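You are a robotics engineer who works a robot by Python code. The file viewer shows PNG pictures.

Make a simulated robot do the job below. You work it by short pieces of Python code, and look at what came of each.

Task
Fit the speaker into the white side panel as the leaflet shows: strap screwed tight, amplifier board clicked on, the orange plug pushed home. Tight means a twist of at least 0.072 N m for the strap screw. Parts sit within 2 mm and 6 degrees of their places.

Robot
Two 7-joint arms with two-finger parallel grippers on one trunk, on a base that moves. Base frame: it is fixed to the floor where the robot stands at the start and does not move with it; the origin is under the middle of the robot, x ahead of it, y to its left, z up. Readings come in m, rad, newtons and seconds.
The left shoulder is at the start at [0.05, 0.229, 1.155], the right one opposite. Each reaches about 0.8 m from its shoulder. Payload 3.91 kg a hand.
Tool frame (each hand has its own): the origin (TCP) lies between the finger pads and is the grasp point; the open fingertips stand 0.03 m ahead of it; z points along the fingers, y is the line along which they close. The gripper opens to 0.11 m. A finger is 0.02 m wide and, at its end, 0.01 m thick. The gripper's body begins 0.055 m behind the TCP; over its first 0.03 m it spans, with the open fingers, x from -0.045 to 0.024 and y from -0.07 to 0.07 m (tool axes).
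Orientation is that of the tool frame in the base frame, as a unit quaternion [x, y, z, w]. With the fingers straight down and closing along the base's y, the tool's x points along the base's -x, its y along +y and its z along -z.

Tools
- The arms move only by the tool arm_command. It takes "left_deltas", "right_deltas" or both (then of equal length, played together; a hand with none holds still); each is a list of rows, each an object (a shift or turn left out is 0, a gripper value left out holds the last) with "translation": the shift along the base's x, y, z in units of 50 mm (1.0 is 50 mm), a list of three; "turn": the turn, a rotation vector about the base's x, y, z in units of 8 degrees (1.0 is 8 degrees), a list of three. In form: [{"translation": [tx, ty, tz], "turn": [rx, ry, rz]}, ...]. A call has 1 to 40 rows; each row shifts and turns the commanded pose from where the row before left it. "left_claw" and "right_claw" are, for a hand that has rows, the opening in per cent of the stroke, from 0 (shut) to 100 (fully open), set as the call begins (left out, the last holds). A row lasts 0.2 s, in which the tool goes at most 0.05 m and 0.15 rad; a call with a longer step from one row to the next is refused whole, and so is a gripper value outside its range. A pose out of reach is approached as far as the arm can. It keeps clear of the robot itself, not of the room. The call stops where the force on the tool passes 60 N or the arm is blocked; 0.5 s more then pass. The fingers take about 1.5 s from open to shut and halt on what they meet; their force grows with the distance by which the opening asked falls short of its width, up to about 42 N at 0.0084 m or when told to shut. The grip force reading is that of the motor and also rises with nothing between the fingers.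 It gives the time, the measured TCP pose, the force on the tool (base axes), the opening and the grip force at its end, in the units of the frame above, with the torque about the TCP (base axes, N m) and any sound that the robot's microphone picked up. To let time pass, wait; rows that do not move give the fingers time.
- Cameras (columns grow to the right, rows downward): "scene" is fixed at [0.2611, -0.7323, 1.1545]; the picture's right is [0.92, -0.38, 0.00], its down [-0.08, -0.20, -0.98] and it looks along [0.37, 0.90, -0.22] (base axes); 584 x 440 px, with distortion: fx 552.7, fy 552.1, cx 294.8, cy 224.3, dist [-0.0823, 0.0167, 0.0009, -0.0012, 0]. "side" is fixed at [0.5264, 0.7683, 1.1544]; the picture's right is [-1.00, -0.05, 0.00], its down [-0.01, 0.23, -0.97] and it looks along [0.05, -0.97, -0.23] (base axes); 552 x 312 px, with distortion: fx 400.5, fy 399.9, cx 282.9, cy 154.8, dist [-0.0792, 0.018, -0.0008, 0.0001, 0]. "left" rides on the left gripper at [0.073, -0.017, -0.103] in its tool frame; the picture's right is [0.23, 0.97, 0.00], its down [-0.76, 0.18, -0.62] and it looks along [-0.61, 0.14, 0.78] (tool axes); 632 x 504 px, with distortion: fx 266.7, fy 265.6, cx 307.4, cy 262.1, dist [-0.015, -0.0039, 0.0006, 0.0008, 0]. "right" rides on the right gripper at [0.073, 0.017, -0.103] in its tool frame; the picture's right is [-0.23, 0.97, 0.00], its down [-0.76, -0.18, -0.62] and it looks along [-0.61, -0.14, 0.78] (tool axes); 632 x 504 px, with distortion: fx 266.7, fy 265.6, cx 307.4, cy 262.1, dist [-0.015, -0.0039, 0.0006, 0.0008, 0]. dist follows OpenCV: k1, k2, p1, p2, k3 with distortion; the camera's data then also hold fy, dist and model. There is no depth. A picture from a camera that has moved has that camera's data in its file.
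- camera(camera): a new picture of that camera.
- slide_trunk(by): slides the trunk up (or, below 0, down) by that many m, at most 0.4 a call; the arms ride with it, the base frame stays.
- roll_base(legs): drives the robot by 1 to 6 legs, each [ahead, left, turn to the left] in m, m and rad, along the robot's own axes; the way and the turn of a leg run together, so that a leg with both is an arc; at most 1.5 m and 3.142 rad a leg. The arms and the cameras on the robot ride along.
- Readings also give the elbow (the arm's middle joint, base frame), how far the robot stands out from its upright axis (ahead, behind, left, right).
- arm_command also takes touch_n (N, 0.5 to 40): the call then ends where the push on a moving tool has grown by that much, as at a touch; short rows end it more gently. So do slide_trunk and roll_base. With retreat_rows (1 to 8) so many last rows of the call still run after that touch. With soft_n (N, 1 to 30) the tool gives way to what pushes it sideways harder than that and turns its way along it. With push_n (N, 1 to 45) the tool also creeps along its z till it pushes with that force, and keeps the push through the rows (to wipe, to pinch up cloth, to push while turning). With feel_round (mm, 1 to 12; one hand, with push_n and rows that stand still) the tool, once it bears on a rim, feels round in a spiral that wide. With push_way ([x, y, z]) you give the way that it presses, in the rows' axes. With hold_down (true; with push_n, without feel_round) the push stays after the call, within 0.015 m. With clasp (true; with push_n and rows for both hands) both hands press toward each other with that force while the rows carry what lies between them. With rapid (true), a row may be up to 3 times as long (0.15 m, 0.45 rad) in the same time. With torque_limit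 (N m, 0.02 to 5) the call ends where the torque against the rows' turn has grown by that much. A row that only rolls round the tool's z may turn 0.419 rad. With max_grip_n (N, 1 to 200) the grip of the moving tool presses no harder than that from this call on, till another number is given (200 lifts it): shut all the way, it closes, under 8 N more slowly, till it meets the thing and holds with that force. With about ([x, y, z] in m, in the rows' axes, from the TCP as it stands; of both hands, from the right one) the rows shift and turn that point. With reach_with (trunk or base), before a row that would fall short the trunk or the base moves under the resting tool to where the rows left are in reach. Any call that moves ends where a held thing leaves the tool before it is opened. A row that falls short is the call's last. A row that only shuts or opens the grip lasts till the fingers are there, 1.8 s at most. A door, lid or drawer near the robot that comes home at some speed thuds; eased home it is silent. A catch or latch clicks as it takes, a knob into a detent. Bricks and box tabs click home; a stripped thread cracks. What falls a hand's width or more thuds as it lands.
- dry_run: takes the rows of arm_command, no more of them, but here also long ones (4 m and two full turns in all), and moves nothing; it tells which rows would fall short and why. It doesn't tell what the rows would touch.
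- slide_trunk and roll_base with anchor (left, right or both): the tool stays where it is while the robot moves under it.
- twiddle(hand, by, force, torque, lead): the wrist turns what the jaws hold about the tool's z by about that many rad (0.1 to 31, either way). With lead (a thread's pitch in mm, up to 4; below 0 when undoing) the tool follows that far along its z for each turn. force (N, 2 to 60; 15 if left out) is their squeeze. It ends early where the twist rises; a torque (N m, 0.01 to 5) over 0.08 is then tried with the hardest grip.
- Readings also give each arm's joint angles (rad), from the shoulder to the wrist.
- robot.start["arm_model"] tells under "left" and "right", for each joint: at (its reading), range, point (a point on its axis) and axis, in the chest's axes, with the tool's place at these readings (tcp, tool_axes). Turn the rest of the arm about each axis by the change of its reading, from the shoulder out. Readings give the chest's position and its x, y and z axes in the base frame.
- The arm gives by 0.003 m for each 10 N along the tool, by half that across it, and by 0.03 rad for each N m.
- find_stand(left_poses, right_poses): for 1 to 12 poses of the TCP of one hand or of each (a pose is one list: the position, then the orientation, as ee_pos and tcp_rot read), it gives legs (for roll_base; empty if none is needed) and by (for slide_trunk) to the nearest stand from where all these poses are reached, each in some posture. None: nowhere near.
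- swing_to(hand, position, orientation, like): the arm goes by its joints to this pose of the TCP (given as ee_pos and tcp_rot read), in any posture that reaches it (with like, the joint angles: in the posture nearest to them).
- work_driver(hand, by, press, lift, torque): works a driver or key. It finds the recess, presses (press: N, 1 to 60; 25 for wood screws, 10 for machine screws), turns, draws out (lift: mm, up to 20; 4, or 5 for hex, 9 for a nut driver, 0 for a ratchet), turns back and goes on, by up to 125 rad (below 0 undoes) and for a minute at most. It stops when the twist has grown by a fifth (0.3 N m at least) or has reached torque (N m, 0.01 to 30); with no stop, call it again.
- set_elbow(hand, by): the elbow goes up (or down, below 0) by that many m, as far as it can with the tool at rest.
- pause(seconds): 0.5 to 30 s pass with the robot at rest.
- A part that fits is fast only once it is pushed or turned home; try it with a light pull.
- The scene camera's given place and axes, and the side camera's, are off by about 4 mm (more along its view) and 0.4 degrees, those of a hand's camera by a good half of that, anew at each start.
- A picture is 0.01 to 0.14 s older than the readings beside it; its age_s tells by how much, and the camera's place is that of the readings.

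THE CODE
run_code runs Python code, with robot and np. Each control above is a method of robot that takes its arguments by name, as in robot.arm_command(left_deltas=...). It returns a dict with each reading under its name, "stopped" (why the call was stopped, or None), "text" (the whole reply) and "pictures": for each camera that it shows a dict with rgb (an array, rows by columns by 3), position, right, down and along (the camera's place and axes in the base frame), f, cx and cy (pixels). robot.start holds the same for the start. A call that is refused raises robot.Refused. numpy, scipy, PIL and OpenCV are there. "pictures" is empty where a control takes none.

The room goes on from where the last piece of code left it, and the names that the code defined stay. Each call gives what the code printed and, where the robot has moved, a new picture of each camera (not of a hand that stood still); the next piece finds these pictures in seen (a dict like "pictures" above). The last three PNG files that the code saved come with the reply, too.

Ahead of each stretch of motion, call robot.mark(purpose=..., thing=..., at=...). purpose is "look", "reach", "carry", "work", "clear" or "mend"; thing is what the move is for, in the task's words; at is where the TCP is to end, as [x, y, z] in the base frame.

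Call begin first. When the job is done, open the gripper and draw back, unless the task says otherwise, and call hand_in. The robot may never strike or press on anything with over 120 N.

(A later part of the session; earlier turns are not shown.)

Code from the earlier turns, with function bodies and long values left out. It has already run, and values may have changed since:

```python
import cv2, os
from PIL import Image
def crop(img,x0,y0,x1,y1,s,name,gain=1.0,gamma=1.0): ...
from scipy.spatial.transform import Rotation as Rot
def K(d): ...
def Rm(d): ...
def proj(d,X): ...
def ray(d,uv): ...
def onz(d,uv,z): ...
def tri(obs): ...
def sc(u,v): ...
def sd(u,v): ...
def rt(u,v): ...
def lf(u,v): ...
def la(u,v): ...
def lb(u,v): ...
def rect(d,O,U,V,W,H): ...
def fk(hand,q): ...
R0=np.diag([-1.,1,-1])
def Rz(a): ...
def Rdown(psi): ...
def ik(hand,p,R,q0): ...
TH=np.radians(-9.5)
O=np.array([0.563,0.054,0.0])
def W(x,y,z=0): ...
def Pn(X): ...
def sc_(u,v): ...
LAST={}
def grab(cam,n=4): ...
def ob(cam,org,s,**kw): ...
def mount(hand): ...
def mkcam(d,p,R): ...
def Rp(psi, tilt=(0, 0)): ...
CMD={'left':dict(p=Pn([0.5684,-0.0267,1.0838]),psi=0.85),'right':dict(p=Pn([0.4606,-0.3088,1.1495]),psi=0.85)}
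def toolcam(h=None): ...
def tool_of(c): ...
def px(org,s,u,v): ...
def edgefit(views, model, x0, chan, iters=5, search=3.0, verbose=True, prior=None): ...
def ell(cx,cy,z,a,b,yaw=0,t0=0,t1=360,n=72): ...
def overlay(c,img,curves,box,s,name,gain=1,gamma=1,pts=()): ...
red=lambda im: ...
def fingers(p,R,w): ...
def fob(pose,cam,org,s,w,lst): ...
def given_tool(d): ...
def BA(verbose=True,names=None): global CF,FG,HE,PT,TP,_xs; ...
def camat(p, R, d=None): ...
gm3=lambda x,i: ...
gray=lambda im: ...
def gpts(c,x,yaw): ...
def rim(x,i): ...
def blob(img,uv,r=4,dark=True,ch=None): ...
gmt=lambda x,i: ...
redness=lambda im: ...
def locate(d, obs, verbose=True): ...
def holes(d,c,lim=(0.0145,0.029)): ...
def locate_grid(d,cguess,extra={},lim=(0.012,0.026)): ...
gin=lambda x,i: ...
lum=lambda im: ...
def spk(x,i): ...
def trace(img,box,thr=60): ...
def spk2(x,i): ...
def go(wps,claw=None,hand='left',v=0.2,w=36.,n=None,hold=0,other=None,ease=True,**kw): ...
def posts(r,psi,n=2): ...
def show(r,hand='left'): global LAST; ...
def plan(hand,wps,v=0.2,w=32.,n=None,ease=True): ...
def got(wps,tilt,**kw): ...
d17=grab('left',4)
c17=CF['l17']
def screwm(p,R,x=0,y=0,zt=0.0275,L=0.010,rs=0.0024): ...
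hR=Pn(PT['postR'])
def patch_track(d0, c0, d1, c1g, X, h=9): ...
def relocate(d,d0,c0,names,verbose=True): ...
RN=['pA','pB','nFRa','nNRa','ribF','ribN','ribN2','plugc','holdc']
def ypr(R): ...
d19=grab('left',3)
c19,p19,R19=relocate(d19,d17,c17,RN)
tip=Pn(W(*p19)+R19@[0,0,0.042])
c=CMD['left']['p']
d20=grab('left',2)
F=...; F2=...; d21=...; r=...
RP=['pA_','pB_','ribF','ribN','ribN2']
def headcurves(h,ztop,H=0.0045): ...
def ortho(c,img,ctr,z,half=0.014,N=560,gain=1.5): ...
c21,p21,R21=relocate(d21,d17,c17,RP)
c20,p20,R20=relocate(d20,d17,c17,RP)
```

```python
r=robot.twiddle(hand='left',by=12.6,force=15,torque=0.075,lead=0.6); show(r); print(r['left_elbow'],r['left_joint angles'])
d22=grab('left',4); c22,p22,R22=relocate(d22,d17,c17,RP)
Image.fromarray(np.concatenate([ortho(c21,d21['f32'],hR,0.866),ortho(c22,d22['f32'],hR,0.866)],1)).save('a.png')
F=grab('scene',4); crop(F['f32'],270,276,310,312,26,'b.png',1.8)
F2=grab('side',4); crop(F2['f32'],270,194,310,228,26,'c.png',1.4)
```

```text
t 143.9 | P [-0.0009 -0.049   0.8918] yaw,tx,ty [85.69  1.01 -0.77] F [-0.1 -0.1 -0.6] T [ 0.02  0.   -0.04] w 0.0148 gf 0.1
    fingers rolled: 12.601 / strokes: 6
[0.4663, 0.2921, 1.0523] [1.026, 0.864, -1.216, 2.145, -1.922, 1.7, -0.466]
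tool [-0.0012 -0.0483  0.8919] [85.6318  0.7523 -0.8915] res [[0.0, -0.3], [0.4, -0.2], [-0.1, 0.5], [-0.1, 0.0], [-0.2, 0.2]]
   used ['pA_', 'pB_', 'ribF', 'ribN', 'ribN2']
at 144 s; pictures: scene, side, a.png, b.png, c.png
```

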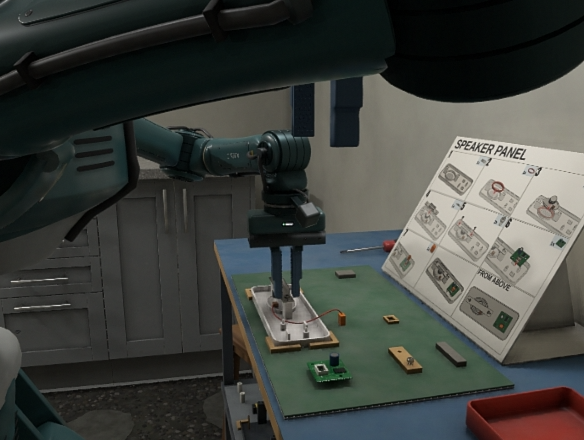

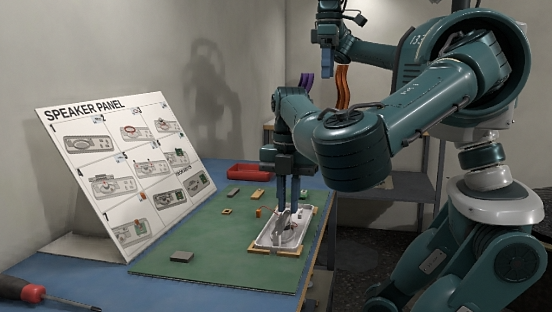

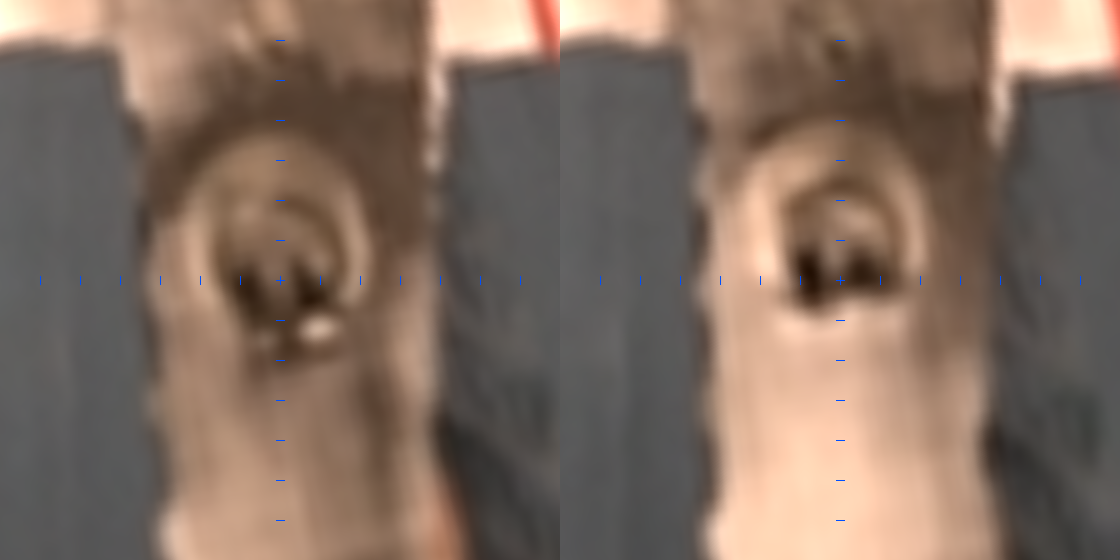

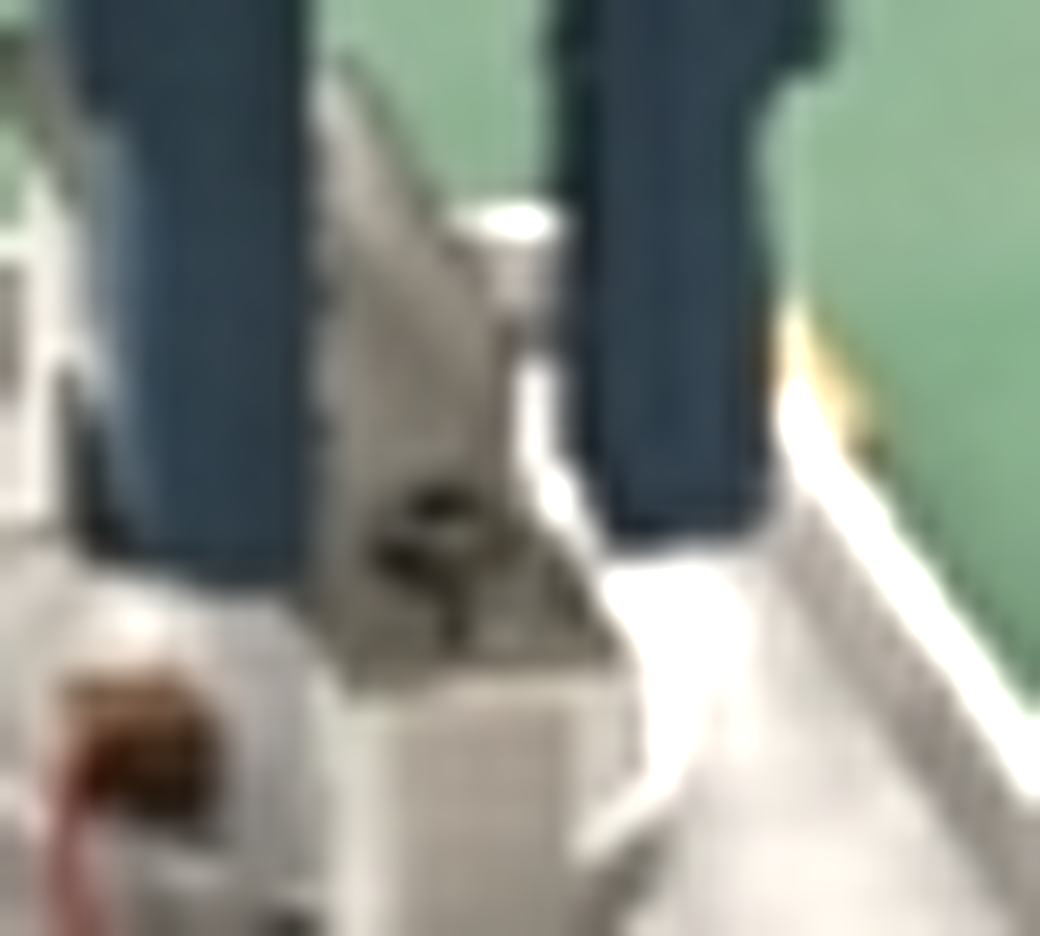

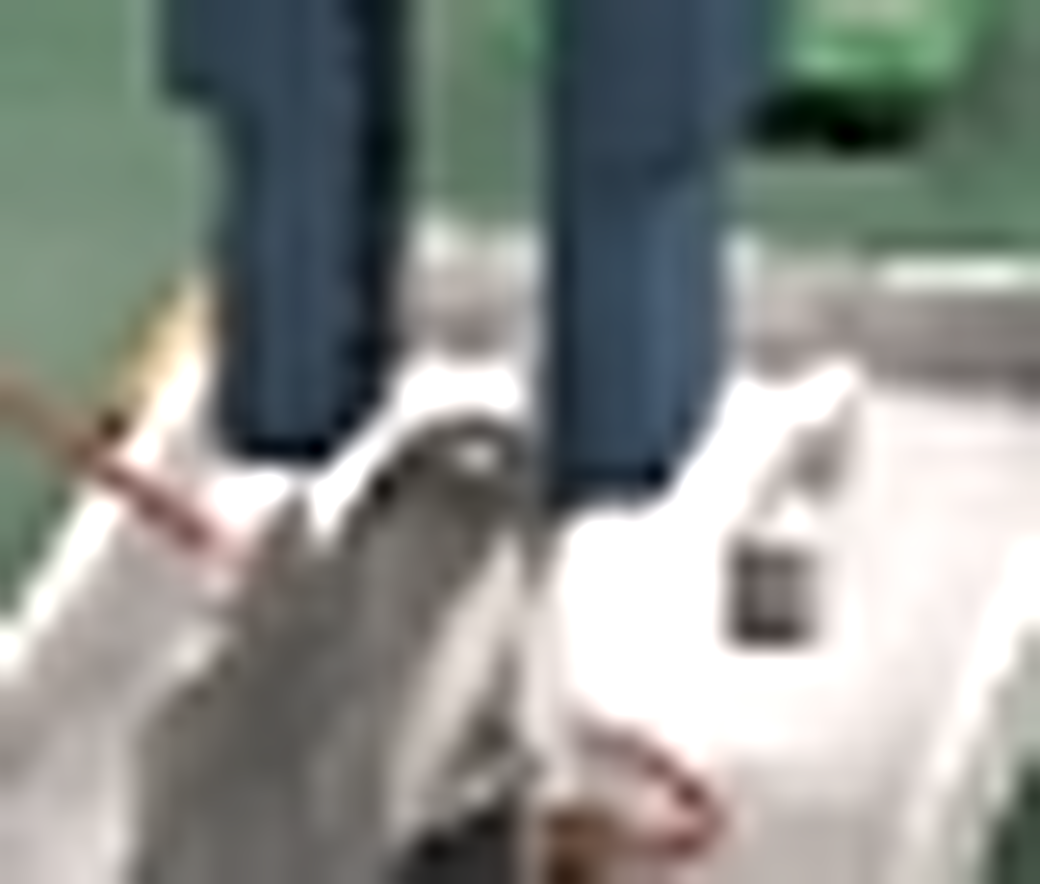

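```python
CMD['left']=dict(p=p22.copy(),psi=85.65)
r=got([(-0.0007,-0.0486,0.8892,95)],(-0.7,0.75),n=3)
d23=grab('left',3); c23,p23,R23=relocate(d23,d17,c17,RP)
rows=[{'turn':[0,0,5/8]}]*11
r=robot.arm_command(left_deltas=rows,torque_limit=0.05); show(r)
d24=grab('left',3); crop(d24['f32'],255,165,365,285,9,'a.png',1.4)
```

```text
t 144.8 | P [-0.0011 -0.0493  0.8888] yaw,tx,ty [94.63  0.46  0.22] F [-0.2 -0.3  0. ] T [-0.01  0.01 -0.01] w 0.0148 gf 0.0
    left joints allow a turn about the tool's z of: [2.618, -3.491]
   cmd [-0.0007 -0.0486  0.8892 95.    ] read-cmd mm [-0.4 -0.7 -0.4]
tool [-0.0005 -0.0485  0.8892] [94.6786  0.4638  0.3569] res [[-0.1, 0.1], [-0.4, 0.1], [-0.1, -0.2], [0.2, 0.1], [0.4, -0.2]]
   used ['pA_', 'pB_', 'ribF', 'ribN', 'ribN2']
t 147.4 | P [-0.0007 -0.0486  0.8899] yaw,tx,ty [149.88  -0.3    0.29] F [-0.8 -1.4 -1.1] T [-0.04  0.02 -0.02] w 0.0153 gf 0.9
    left joints allow a turn about the tool's z of: [3.665, -2.443]
at 147 s; pictures: scene, left, side, a.png
```

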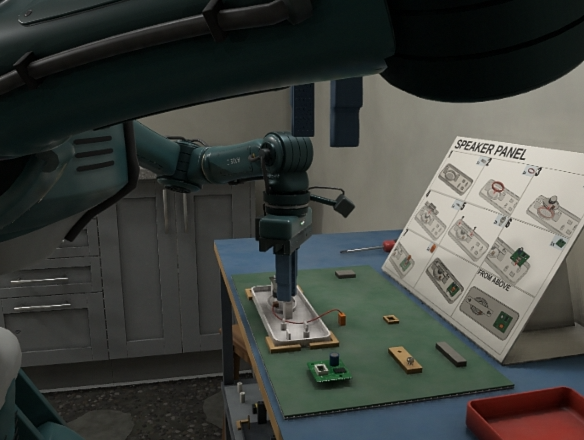

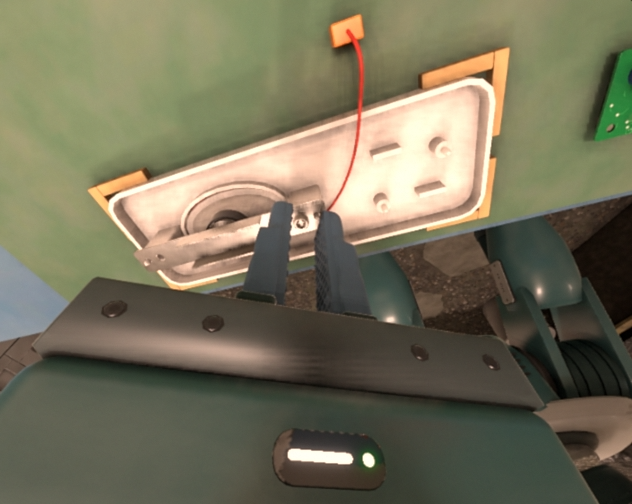

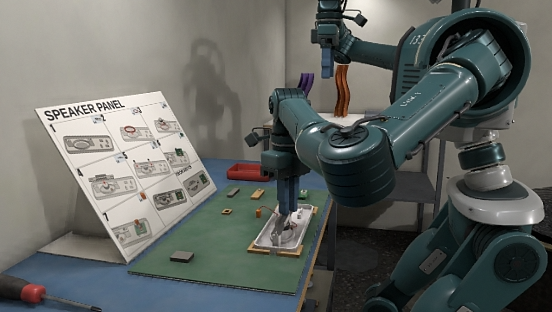

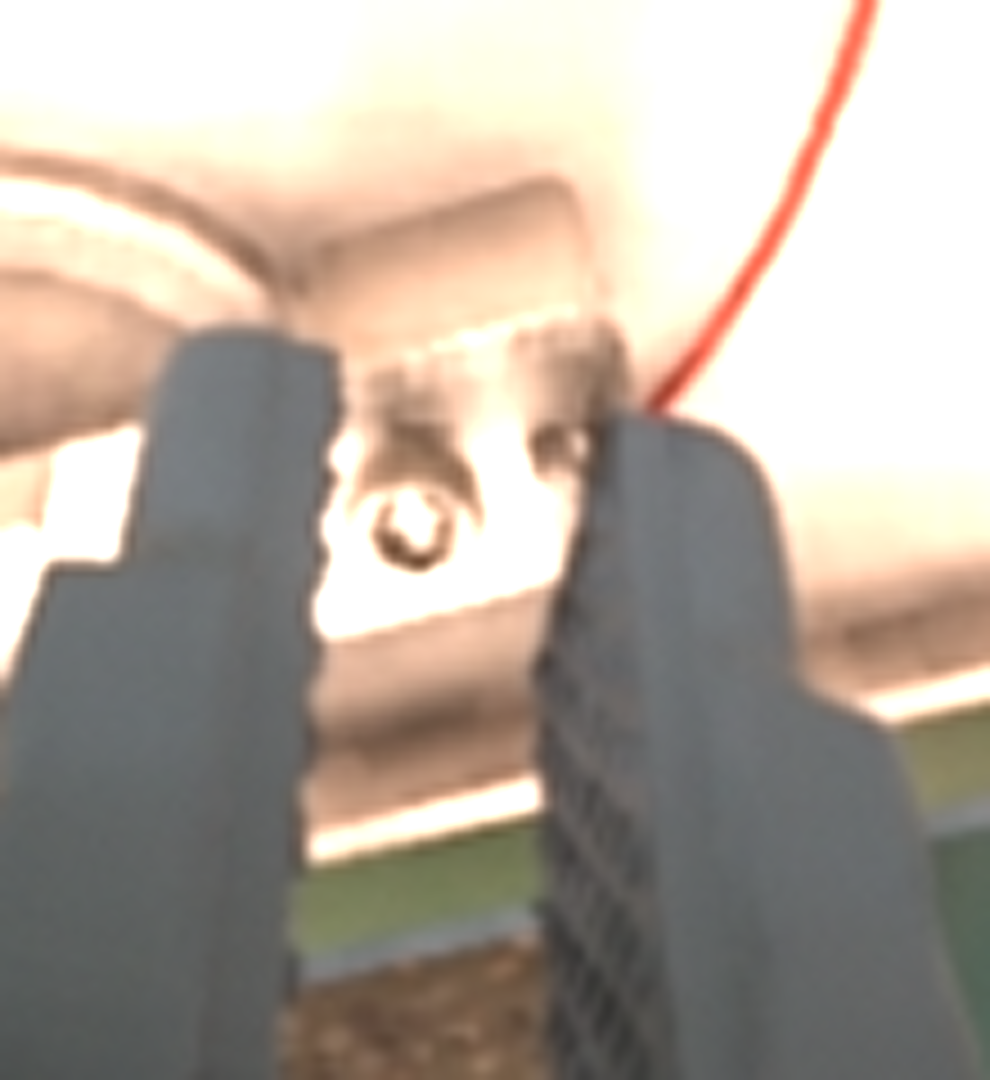

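```python
CMD['left']['psi']=150.
def roll(deg,n): return [{'turn':[0,0,deg/n/8]}]*n
def Tz(r): return r['left_torque'][2]
def psi_of(r): return ypr(Rot.from_quat(r['left_tcp_rot']).as_matrix())[0]
def brief(r,tag=''):
    global LAST; LAST=r
    print(tag,'t',r['clock'],'P',np.round(Pn(r['left_ee_pos']),4),'psi %.1f'%psi_of(r),'F',np.round(np.array(r['left_wrist_force'])@Rz(TH),1),'Tz',Tz(r),'w',r['left_gripper_width'],'gf',r['left_finger_force'],(r['stopped'] or '')[:90],r.get('sound',''))
def stroke(grip=18,lim=0.05,a=40):
    r=robot.arm_command(left_deltas=[{}]+roll(-a,3),left_claw=0,max_grip_n=grip,torque_limit=lim); brief(r,'turn')
    if r['stopped']: CMD['left']['psi']=psi_of(r); return r
    r=robot.arm_command(left_deltas=[{}]+roll(a,2),left_claw=11.5); LAST.update(r)
    return r
crop(d24['f32'],280,195,335,245,18,'a.png',1.0,2.0)
r=robot.arm_command(left_deltas=roll(-40,2)); brief(r); CMD['left']['psi']=110.
ims=[]
for i in range(4):
    d=grab('left',1); ims.append(d['f32'][200:245,283:328])
    r=stroke()
    if r['stopped']: break
d=grab('left',1); ims.append(d['f32'][200:245,283:328]); brief(r)
crop(np.concatenate(ims,1),0,0,45*len(ims),45,7,'b.png',1.2)
```

```text
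t 148.3 P [-0.0005 -0.0484  0.8903] psi 109.9 F [ 0.7  0.3 -0.3] Tz -0.03 w 0.0148 gf 0.1  
turn t 150.2 P [-0.0005 -0.0485  0.8903] psi 72.4 F [0.5 1.2 0.5] Tz 0.05 w 0.0079 gf 29.5 stopped in row 4 (left hand): the torque grew by the amount asked; the commanded pose is n 
 t 150.2 P [-0.0005 -0.0485  0.8903] psi 72.4 F [0.5 1.2 0.5] Tz 0.05 w 0.0079 gf 29.5 stopped in row 4 (left hand): the torque grew by the amount asked; the commanded pose is n
at 150 s; pictures: scene, left, side, a.png, b.png
```

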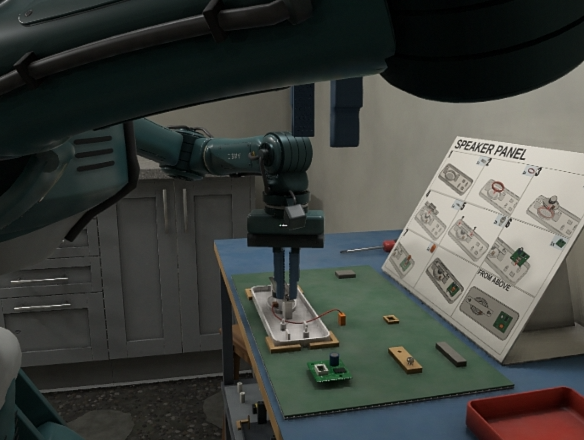

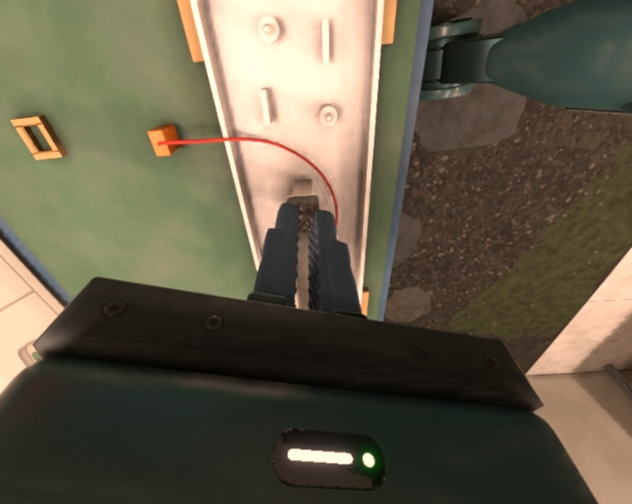

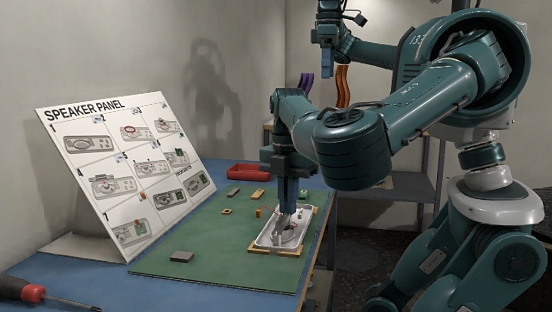

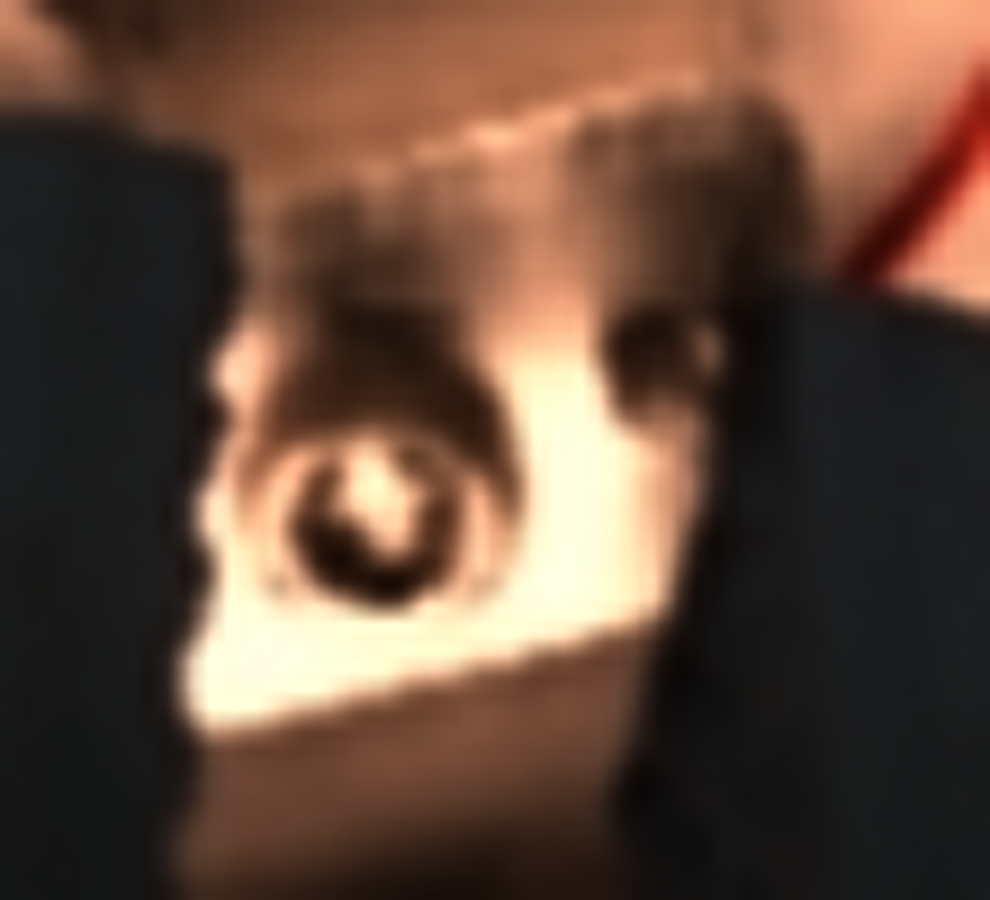

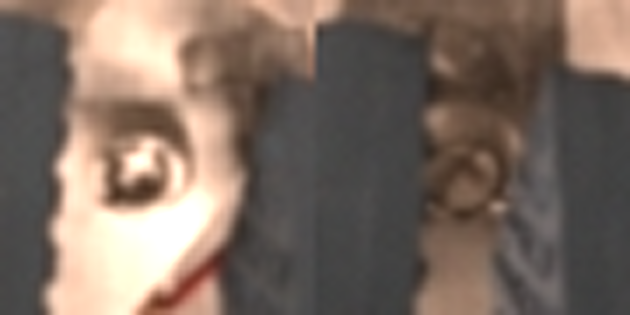

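```python
cg=camat(Pn(d24['tcp']),Rp(149.9,(-0.3,0.29)))
o={}
for k in ('nestFR','nFRa','nestFL','nFLb','nestNR'):
    u=proj(cg,PT[k])[0]; print(k,u)
crop(d24['f32'],410,35,520,230,7,'b.png',1.0,1.5)
crop(d24['f32'],80,160,200,295,9,'c.png',1.0,1.2)
c24,p24,R24=relocate(d24,d17,c17,['pA_','pB_','ribF','ribN','ribN2','nFRa'])
def col(x,y,zs): return np.array([[x,y,z] for z in zs])
zs=np.arange(0.857,0.8651,0.001)
overlay(c24,d24['f32'],[col(hR[0],hR[1],zs),col(hR[0],hR[1]-0.009,zs),ell(hR[0],hR[1],0.8635,.0042,.0042,0,n=24),ell(hR[0],hR[1]-0.009,0.857,.0018,.0018,0,n=12)],(285,200,330,240),24,'a.png',1.0,1.6)
```

```text
nestFR [509.4263  46.8581]
nFRa [422.5974  75.5837]
nestFL [ 90.0965 189.0729]
nFLb [144.6537 170.0815]
nestNR [488.5377 214.9955]
tool [-0.0018 -0.0503  0.8897] [150.1669  -0.3601   0.2665] res [[0.2, 0.5], [3.1, -0.6], [-2.8, 0.0]]
   used ['ribN', 'ribN2', 'nFRa']
at 150 s; pictures: b.png, c.png, a.png
```

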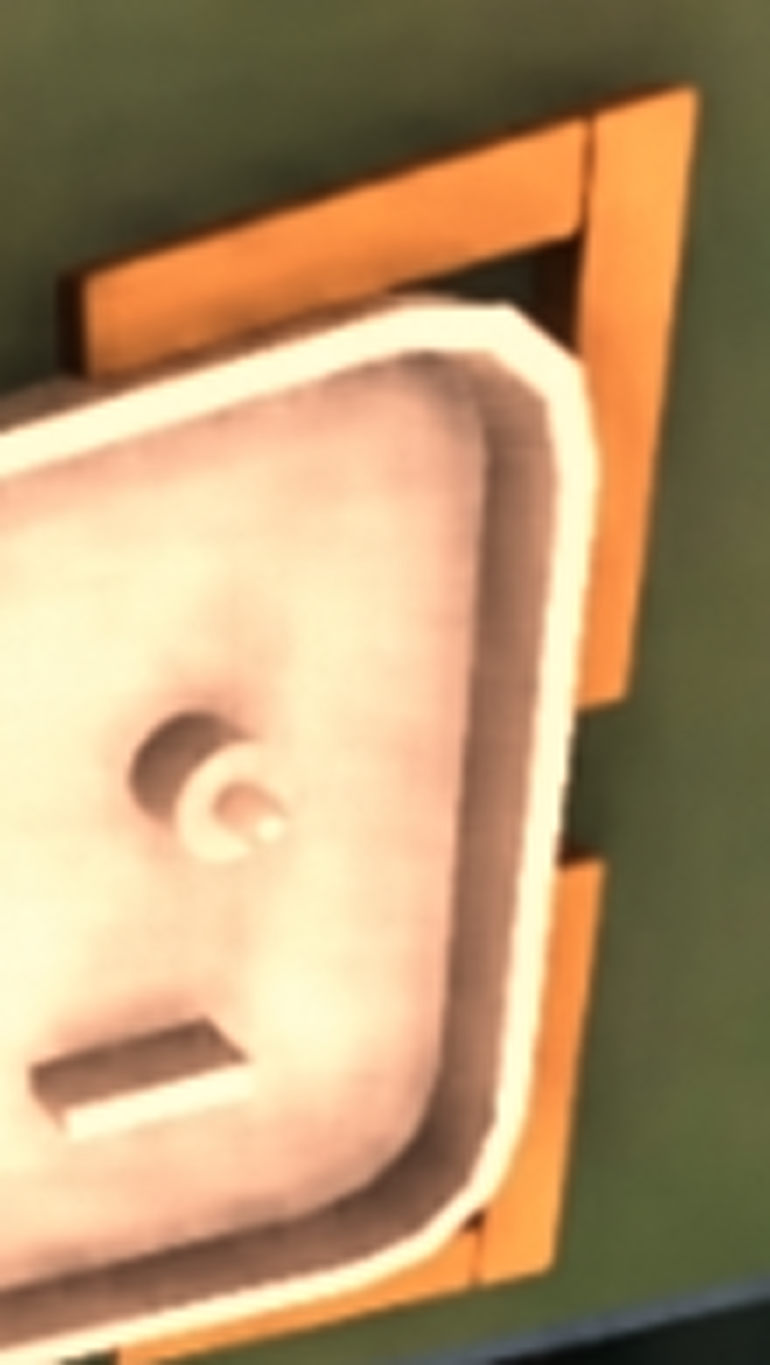

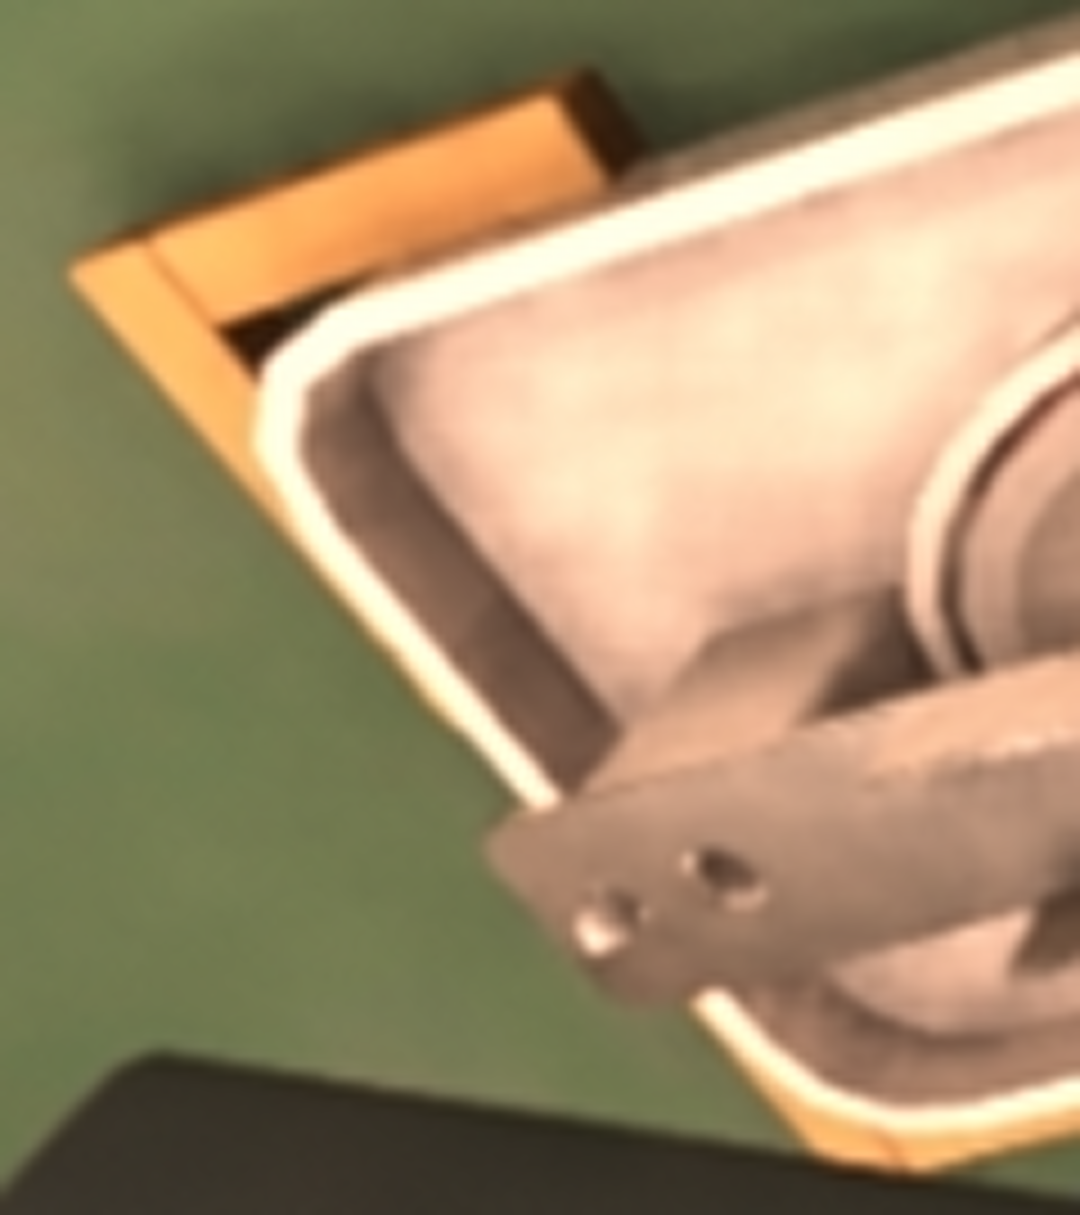

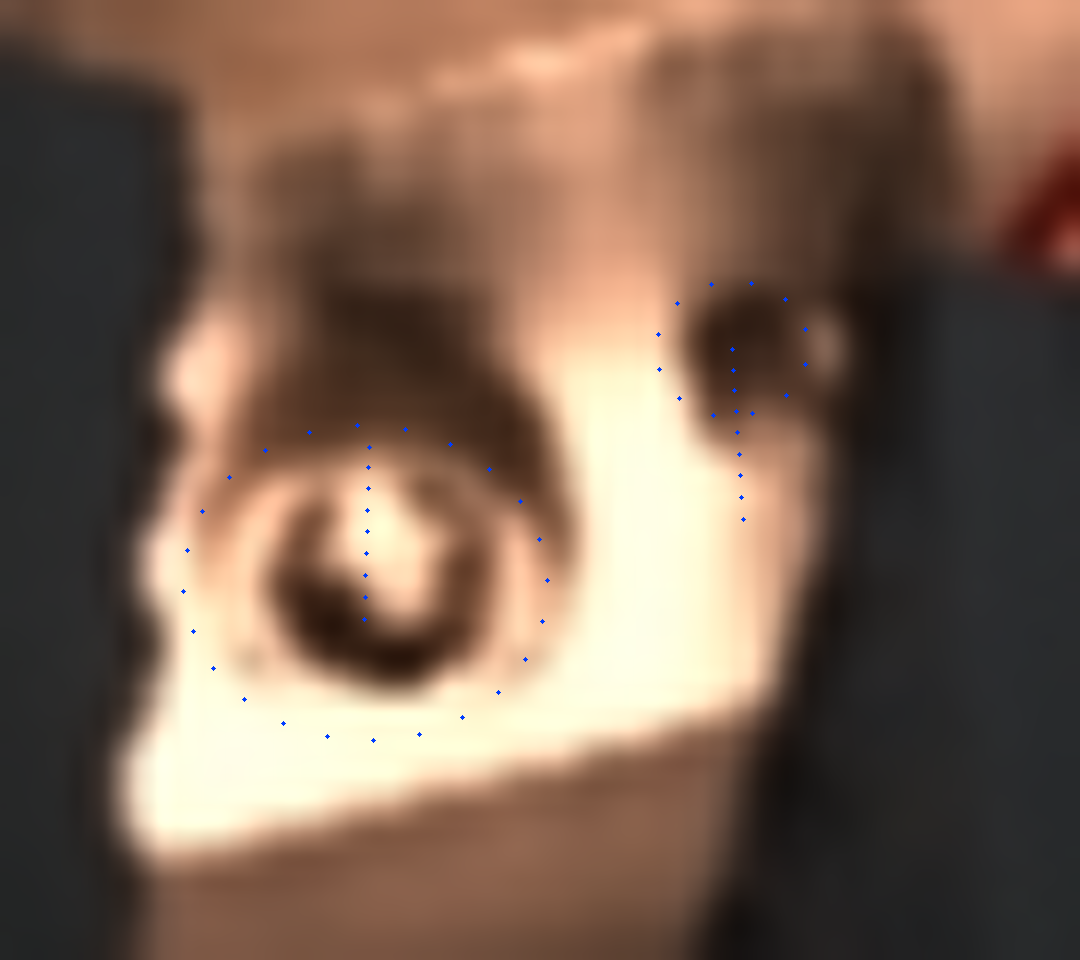

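```python
d25=grab('left',3); c25,p25,R25=relocate(d25,d17,c17,RP)
r=robot.arm_command(left_deltas=[{}],left_claw=12.5); brief(r)
CMD['left']=dict(p=p25.copy(),psi=ypr(R25)[0])
r=go([(-0.0007,-0.0486,0.8913,90)],n=3)
d26=grab('left',3); c26,p26,R26=relocate(d26,d17,c17,RP)
r=robot.arm_command(left_deltas=roll(95,5),torque_limit=0.06); brief(r); CMD['left']['psi']=185.
def bigstroke(a=190,grip=15,lim=0.06,back=None):
    r=robot.arm_command(left_deltas=[{}]+roll(-a,9),left_claw=0,max_grip_n=grip,torque_limit=lim); brief(r,'turn')
    if r['stopped']: CMD['left']['psi']=psi_of(r); return r
    b=a if back is None else back
    r=robot.arm_command(left_deltas=[{}]+roll(b,int(np.ceil(b/22))),left_claw=12.5); brief(r,'back'); CMD['left']['psi']+=b-a
    return r
if not r['stopped']:
    r=bigstroke()
    d27=grab('left',3); crop(d27['f32'],265,180,345,260,12,'a.png',1.1)
```

```text
tool [-0.0008 -0.0486  0.8891] [72.4355  0.2449 -0.177 ] res [[-0.1, -0.1], [0.9, -0.0], [-0.7, 0.1]]
   used ['pA_', 'pB_', 'ribF']
 t 150.8 P [-0.0006 -0.0487  0.8903] psi 72.5 F [ 0.1  0.  -0.8] Tz 0.02 w 0.0138 gf 0.1  
t 151.8 | P [-0.001  -0.0475  0.8898] yaw,tx,ty [90.09  0.41 -0.05] F [ 0.2 -0.3  0.3] T [ 0.01 -0.03  0.01] w 0.0138 gf 0.0
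    left joints allow a turn about the tool's z of: [2.618, -3.491]
   cmd [-0.0007 -0.0486  0.8913 90.    ] read-cmd mm [-0.3  1.1 -1.5]
tool [-0.001  -0.0486  0.8917] [90.0437  0.4068 -0.1278] res [[-0.1, -0.1], [0.1, -0.0], [-0.3, 0.2], [0.2, 0.1], [0.1, -0.1]]
   used ['pA_', 'pB_', 'ribF', 'ribN', 'ribN2']
 t 153.1 P [-0.0009 -0.0474  0.8898] psi -175.0 F [-0.7  0.7  0.1] Tz 0.02 w 0.0138 gf 0.0  
turn t 156.0 P [ 0.0012 -0.0493  0.8914] psi -5.2 F [ 2.6 -0.9  0.6] Tz -0.01 w 0.0074 gf 32.1  
back t 158.6 P [-0.0011 -0.0477  0.8917] psi -175.0 F [-0.2  0.1 -0.5] Tz -0.02 w 0.0133 gf 0.0
at 159 s; pictures: scene, left, side, a.png
```

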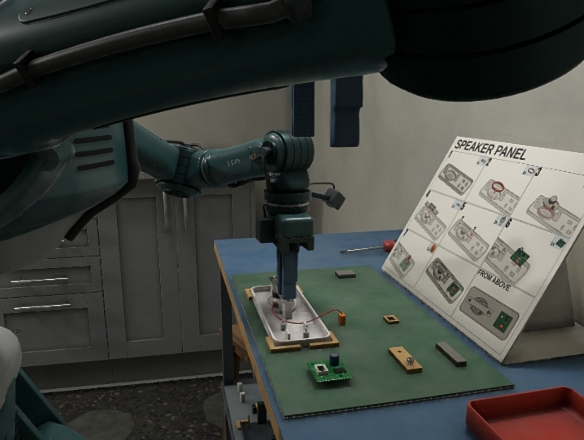

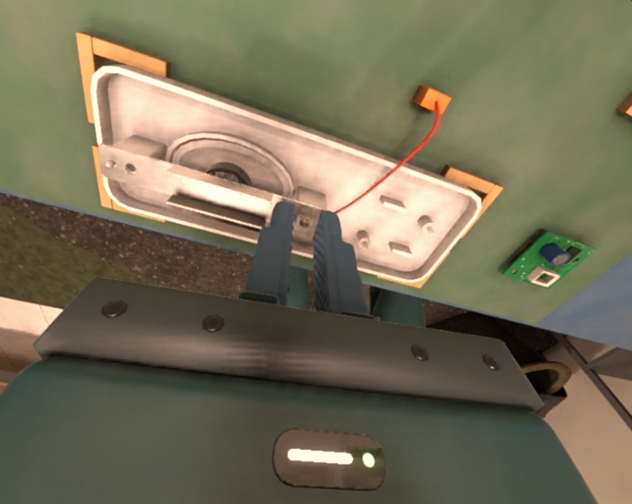

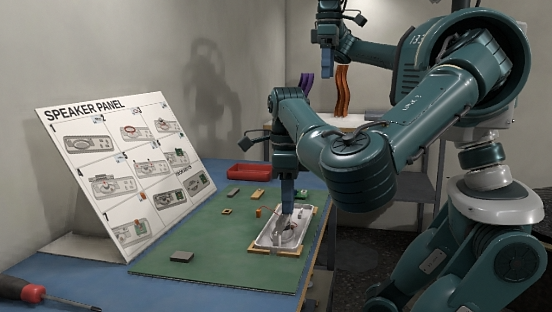

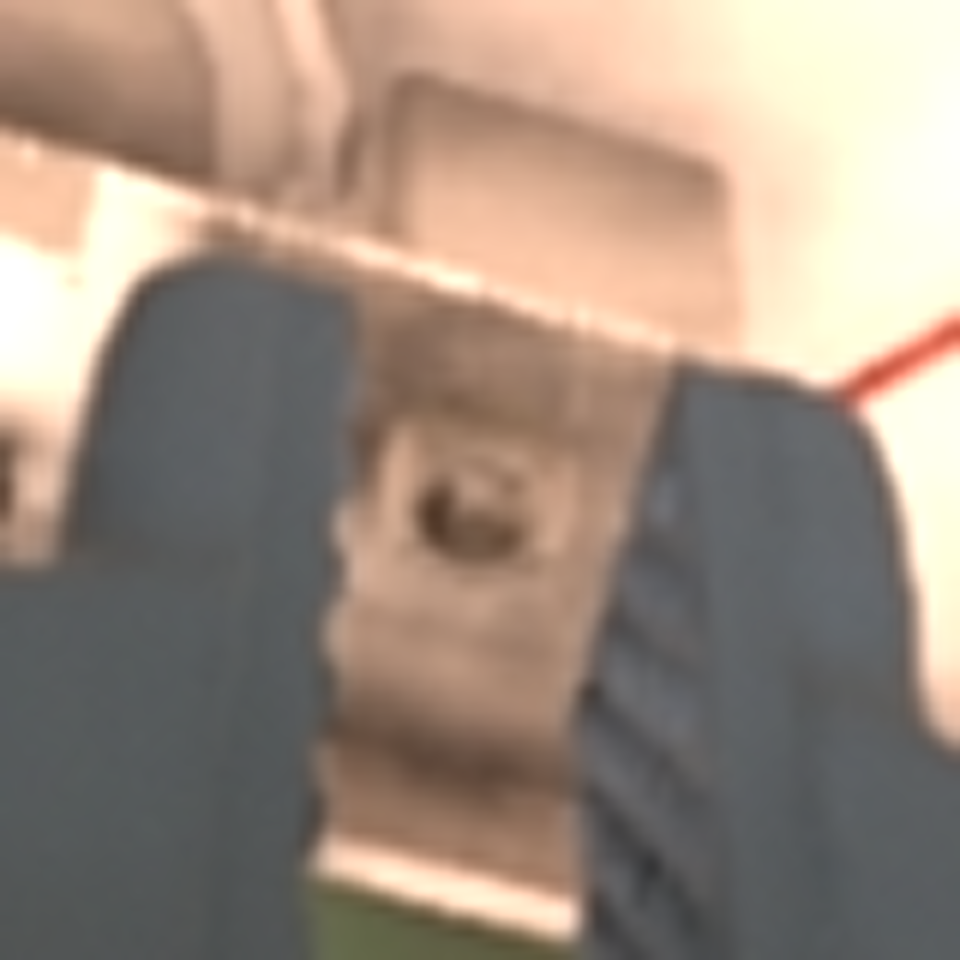

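```python
def bigstroke(a=190,claw=4.3,lim=0.06,back=None,n=9):
    r=robot.arm_command(left_deltas=[{}]+roll(-a,n),left_claw=claw,max_grip_n=200,torque_limit=lim); brief(r,'turn')
    if r['stopped']: CMD['left']['psi']=psi_of(r); return r
    if r['left_gripper_width']<0.0062: print('grip thin')
    b=a if back is None else back
    r2=robot.arm_command(left_deltas=[{}]+roll(b,int(np.ceil(b/22))),left_claw=12.5); brief(r2,'back'); CMD['left']['psi']+=b-a
    r2['wgrip']=r['left_gripper_width']
    return r2
r=bigstroke()
d28=grab('left',3); ims=[d27['f32'][200:245,283:328],d28['f32'][200:245,283:328]]
if not r['stopped'] and r['wgrip']>0.0065:
    r=bigstroke(back=112)
    d29=grab('left',3); ims.append(d29['f32'][200:245,283:328])
    c29,p29,R29=relocate(d29,d17,c17,RP)
    Image.fromarray(np.concatenate([ortho(c22,d22['f32'],hR,0.866),ortho(c29,d29['f32'],hR,0.866,gain=1.1)],1)).save('b.png')
crop(np.concatenate(ims,1),0,0,45*len(ims),45,10,'a.png',1.2)
```

```text
turn t 161.8 P [-0.0008 -0.0481  0.8916] psi -5.2 F [2.2 0.1 0.5] Tz 0.03 w 0.0075 gf 32.0  
back t 164.5 P [-0.0013 -0.0481  0.8918] psi -174.5 F [0.  0.3 0. ] Tz 0.02 w 0.0135 gf 0.0  
turn t 167.6 P [-0.0009 -0.0494  0.8915] psi -5.0 F [ 1.7 -0.4 -0.3] Tz 0.04 w 0.0075 gf 31.5  
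back t 169.9 P [-0.0004 -0.0492  0.8917] psi 107.4 F [ 0.3 -0.2  0.7] Tz 0.0 w 0.0134 gf 0.1  
tool [-0.0012 -0.0489  0.8891] [107.1759   0.4142   0.0674] res [[-1.2, 1.2], [0.6, -3.6], [-0.4, 0.4], [0.6, -0.5]]
   used ['pA_', 'ribF', 'ribN', 'ribN2']
at 170 s; pictures: scene, left, side, b.png, a.png
```

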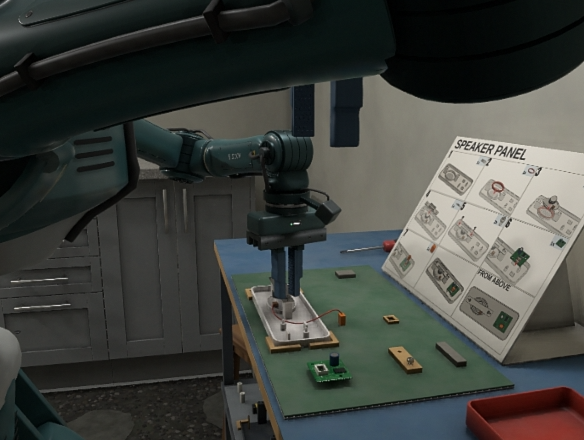

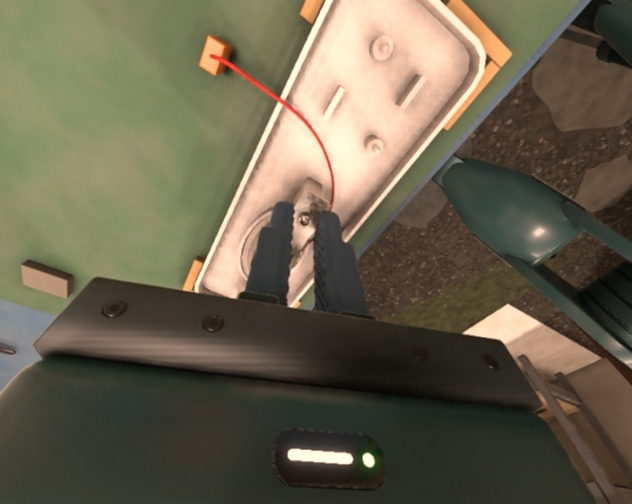

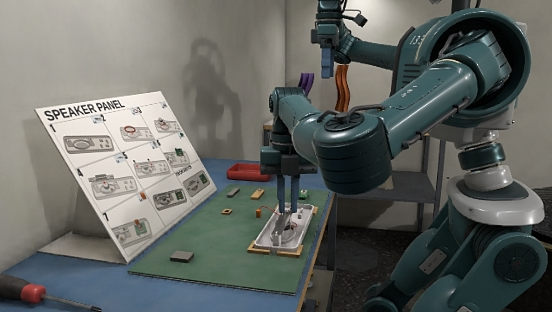

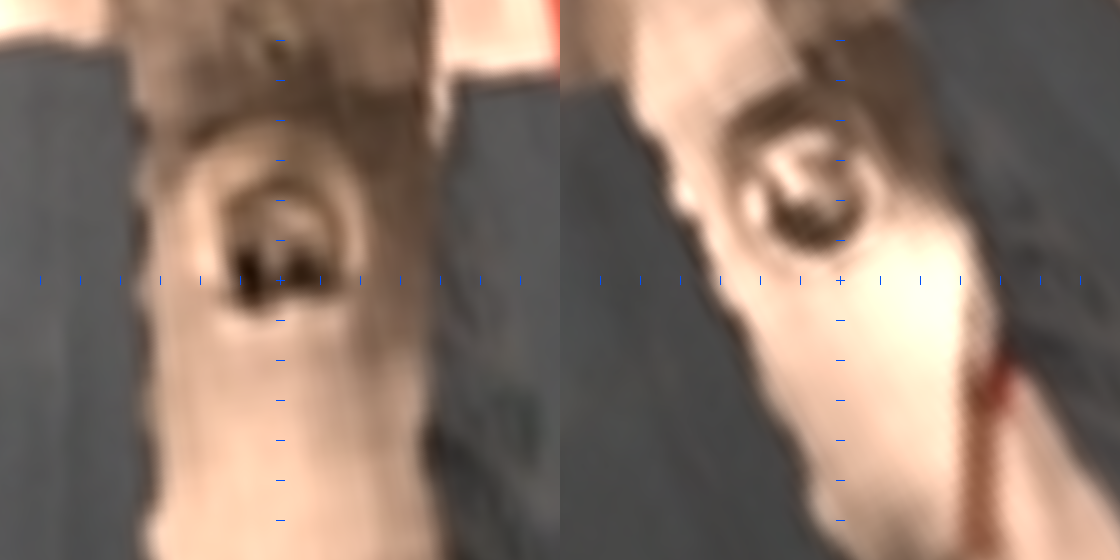

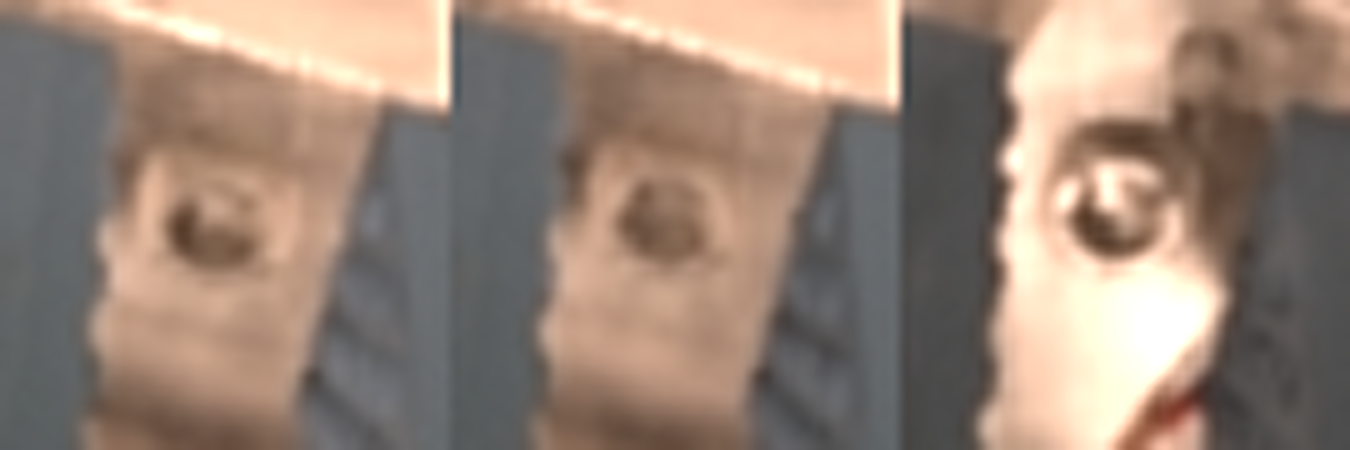

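```python
cg=camat(Pn(d29['tcp']),Rp(107.3,(0.4,0.05)))
overlay(cg,d29['f32'],[Pn(PT[k]) for k in ('nestNR','nNRa','nFRa','pA','pB','pAt','pBt','ribF','ribN','ribN2')],(290,0,525,165),6,'a.png',1.0,1.5)
crop(d29['f32'],0,325,60,375,14,'b.png',1.2)
```

```text
at 170 s; pictures: a.png, b.png
```

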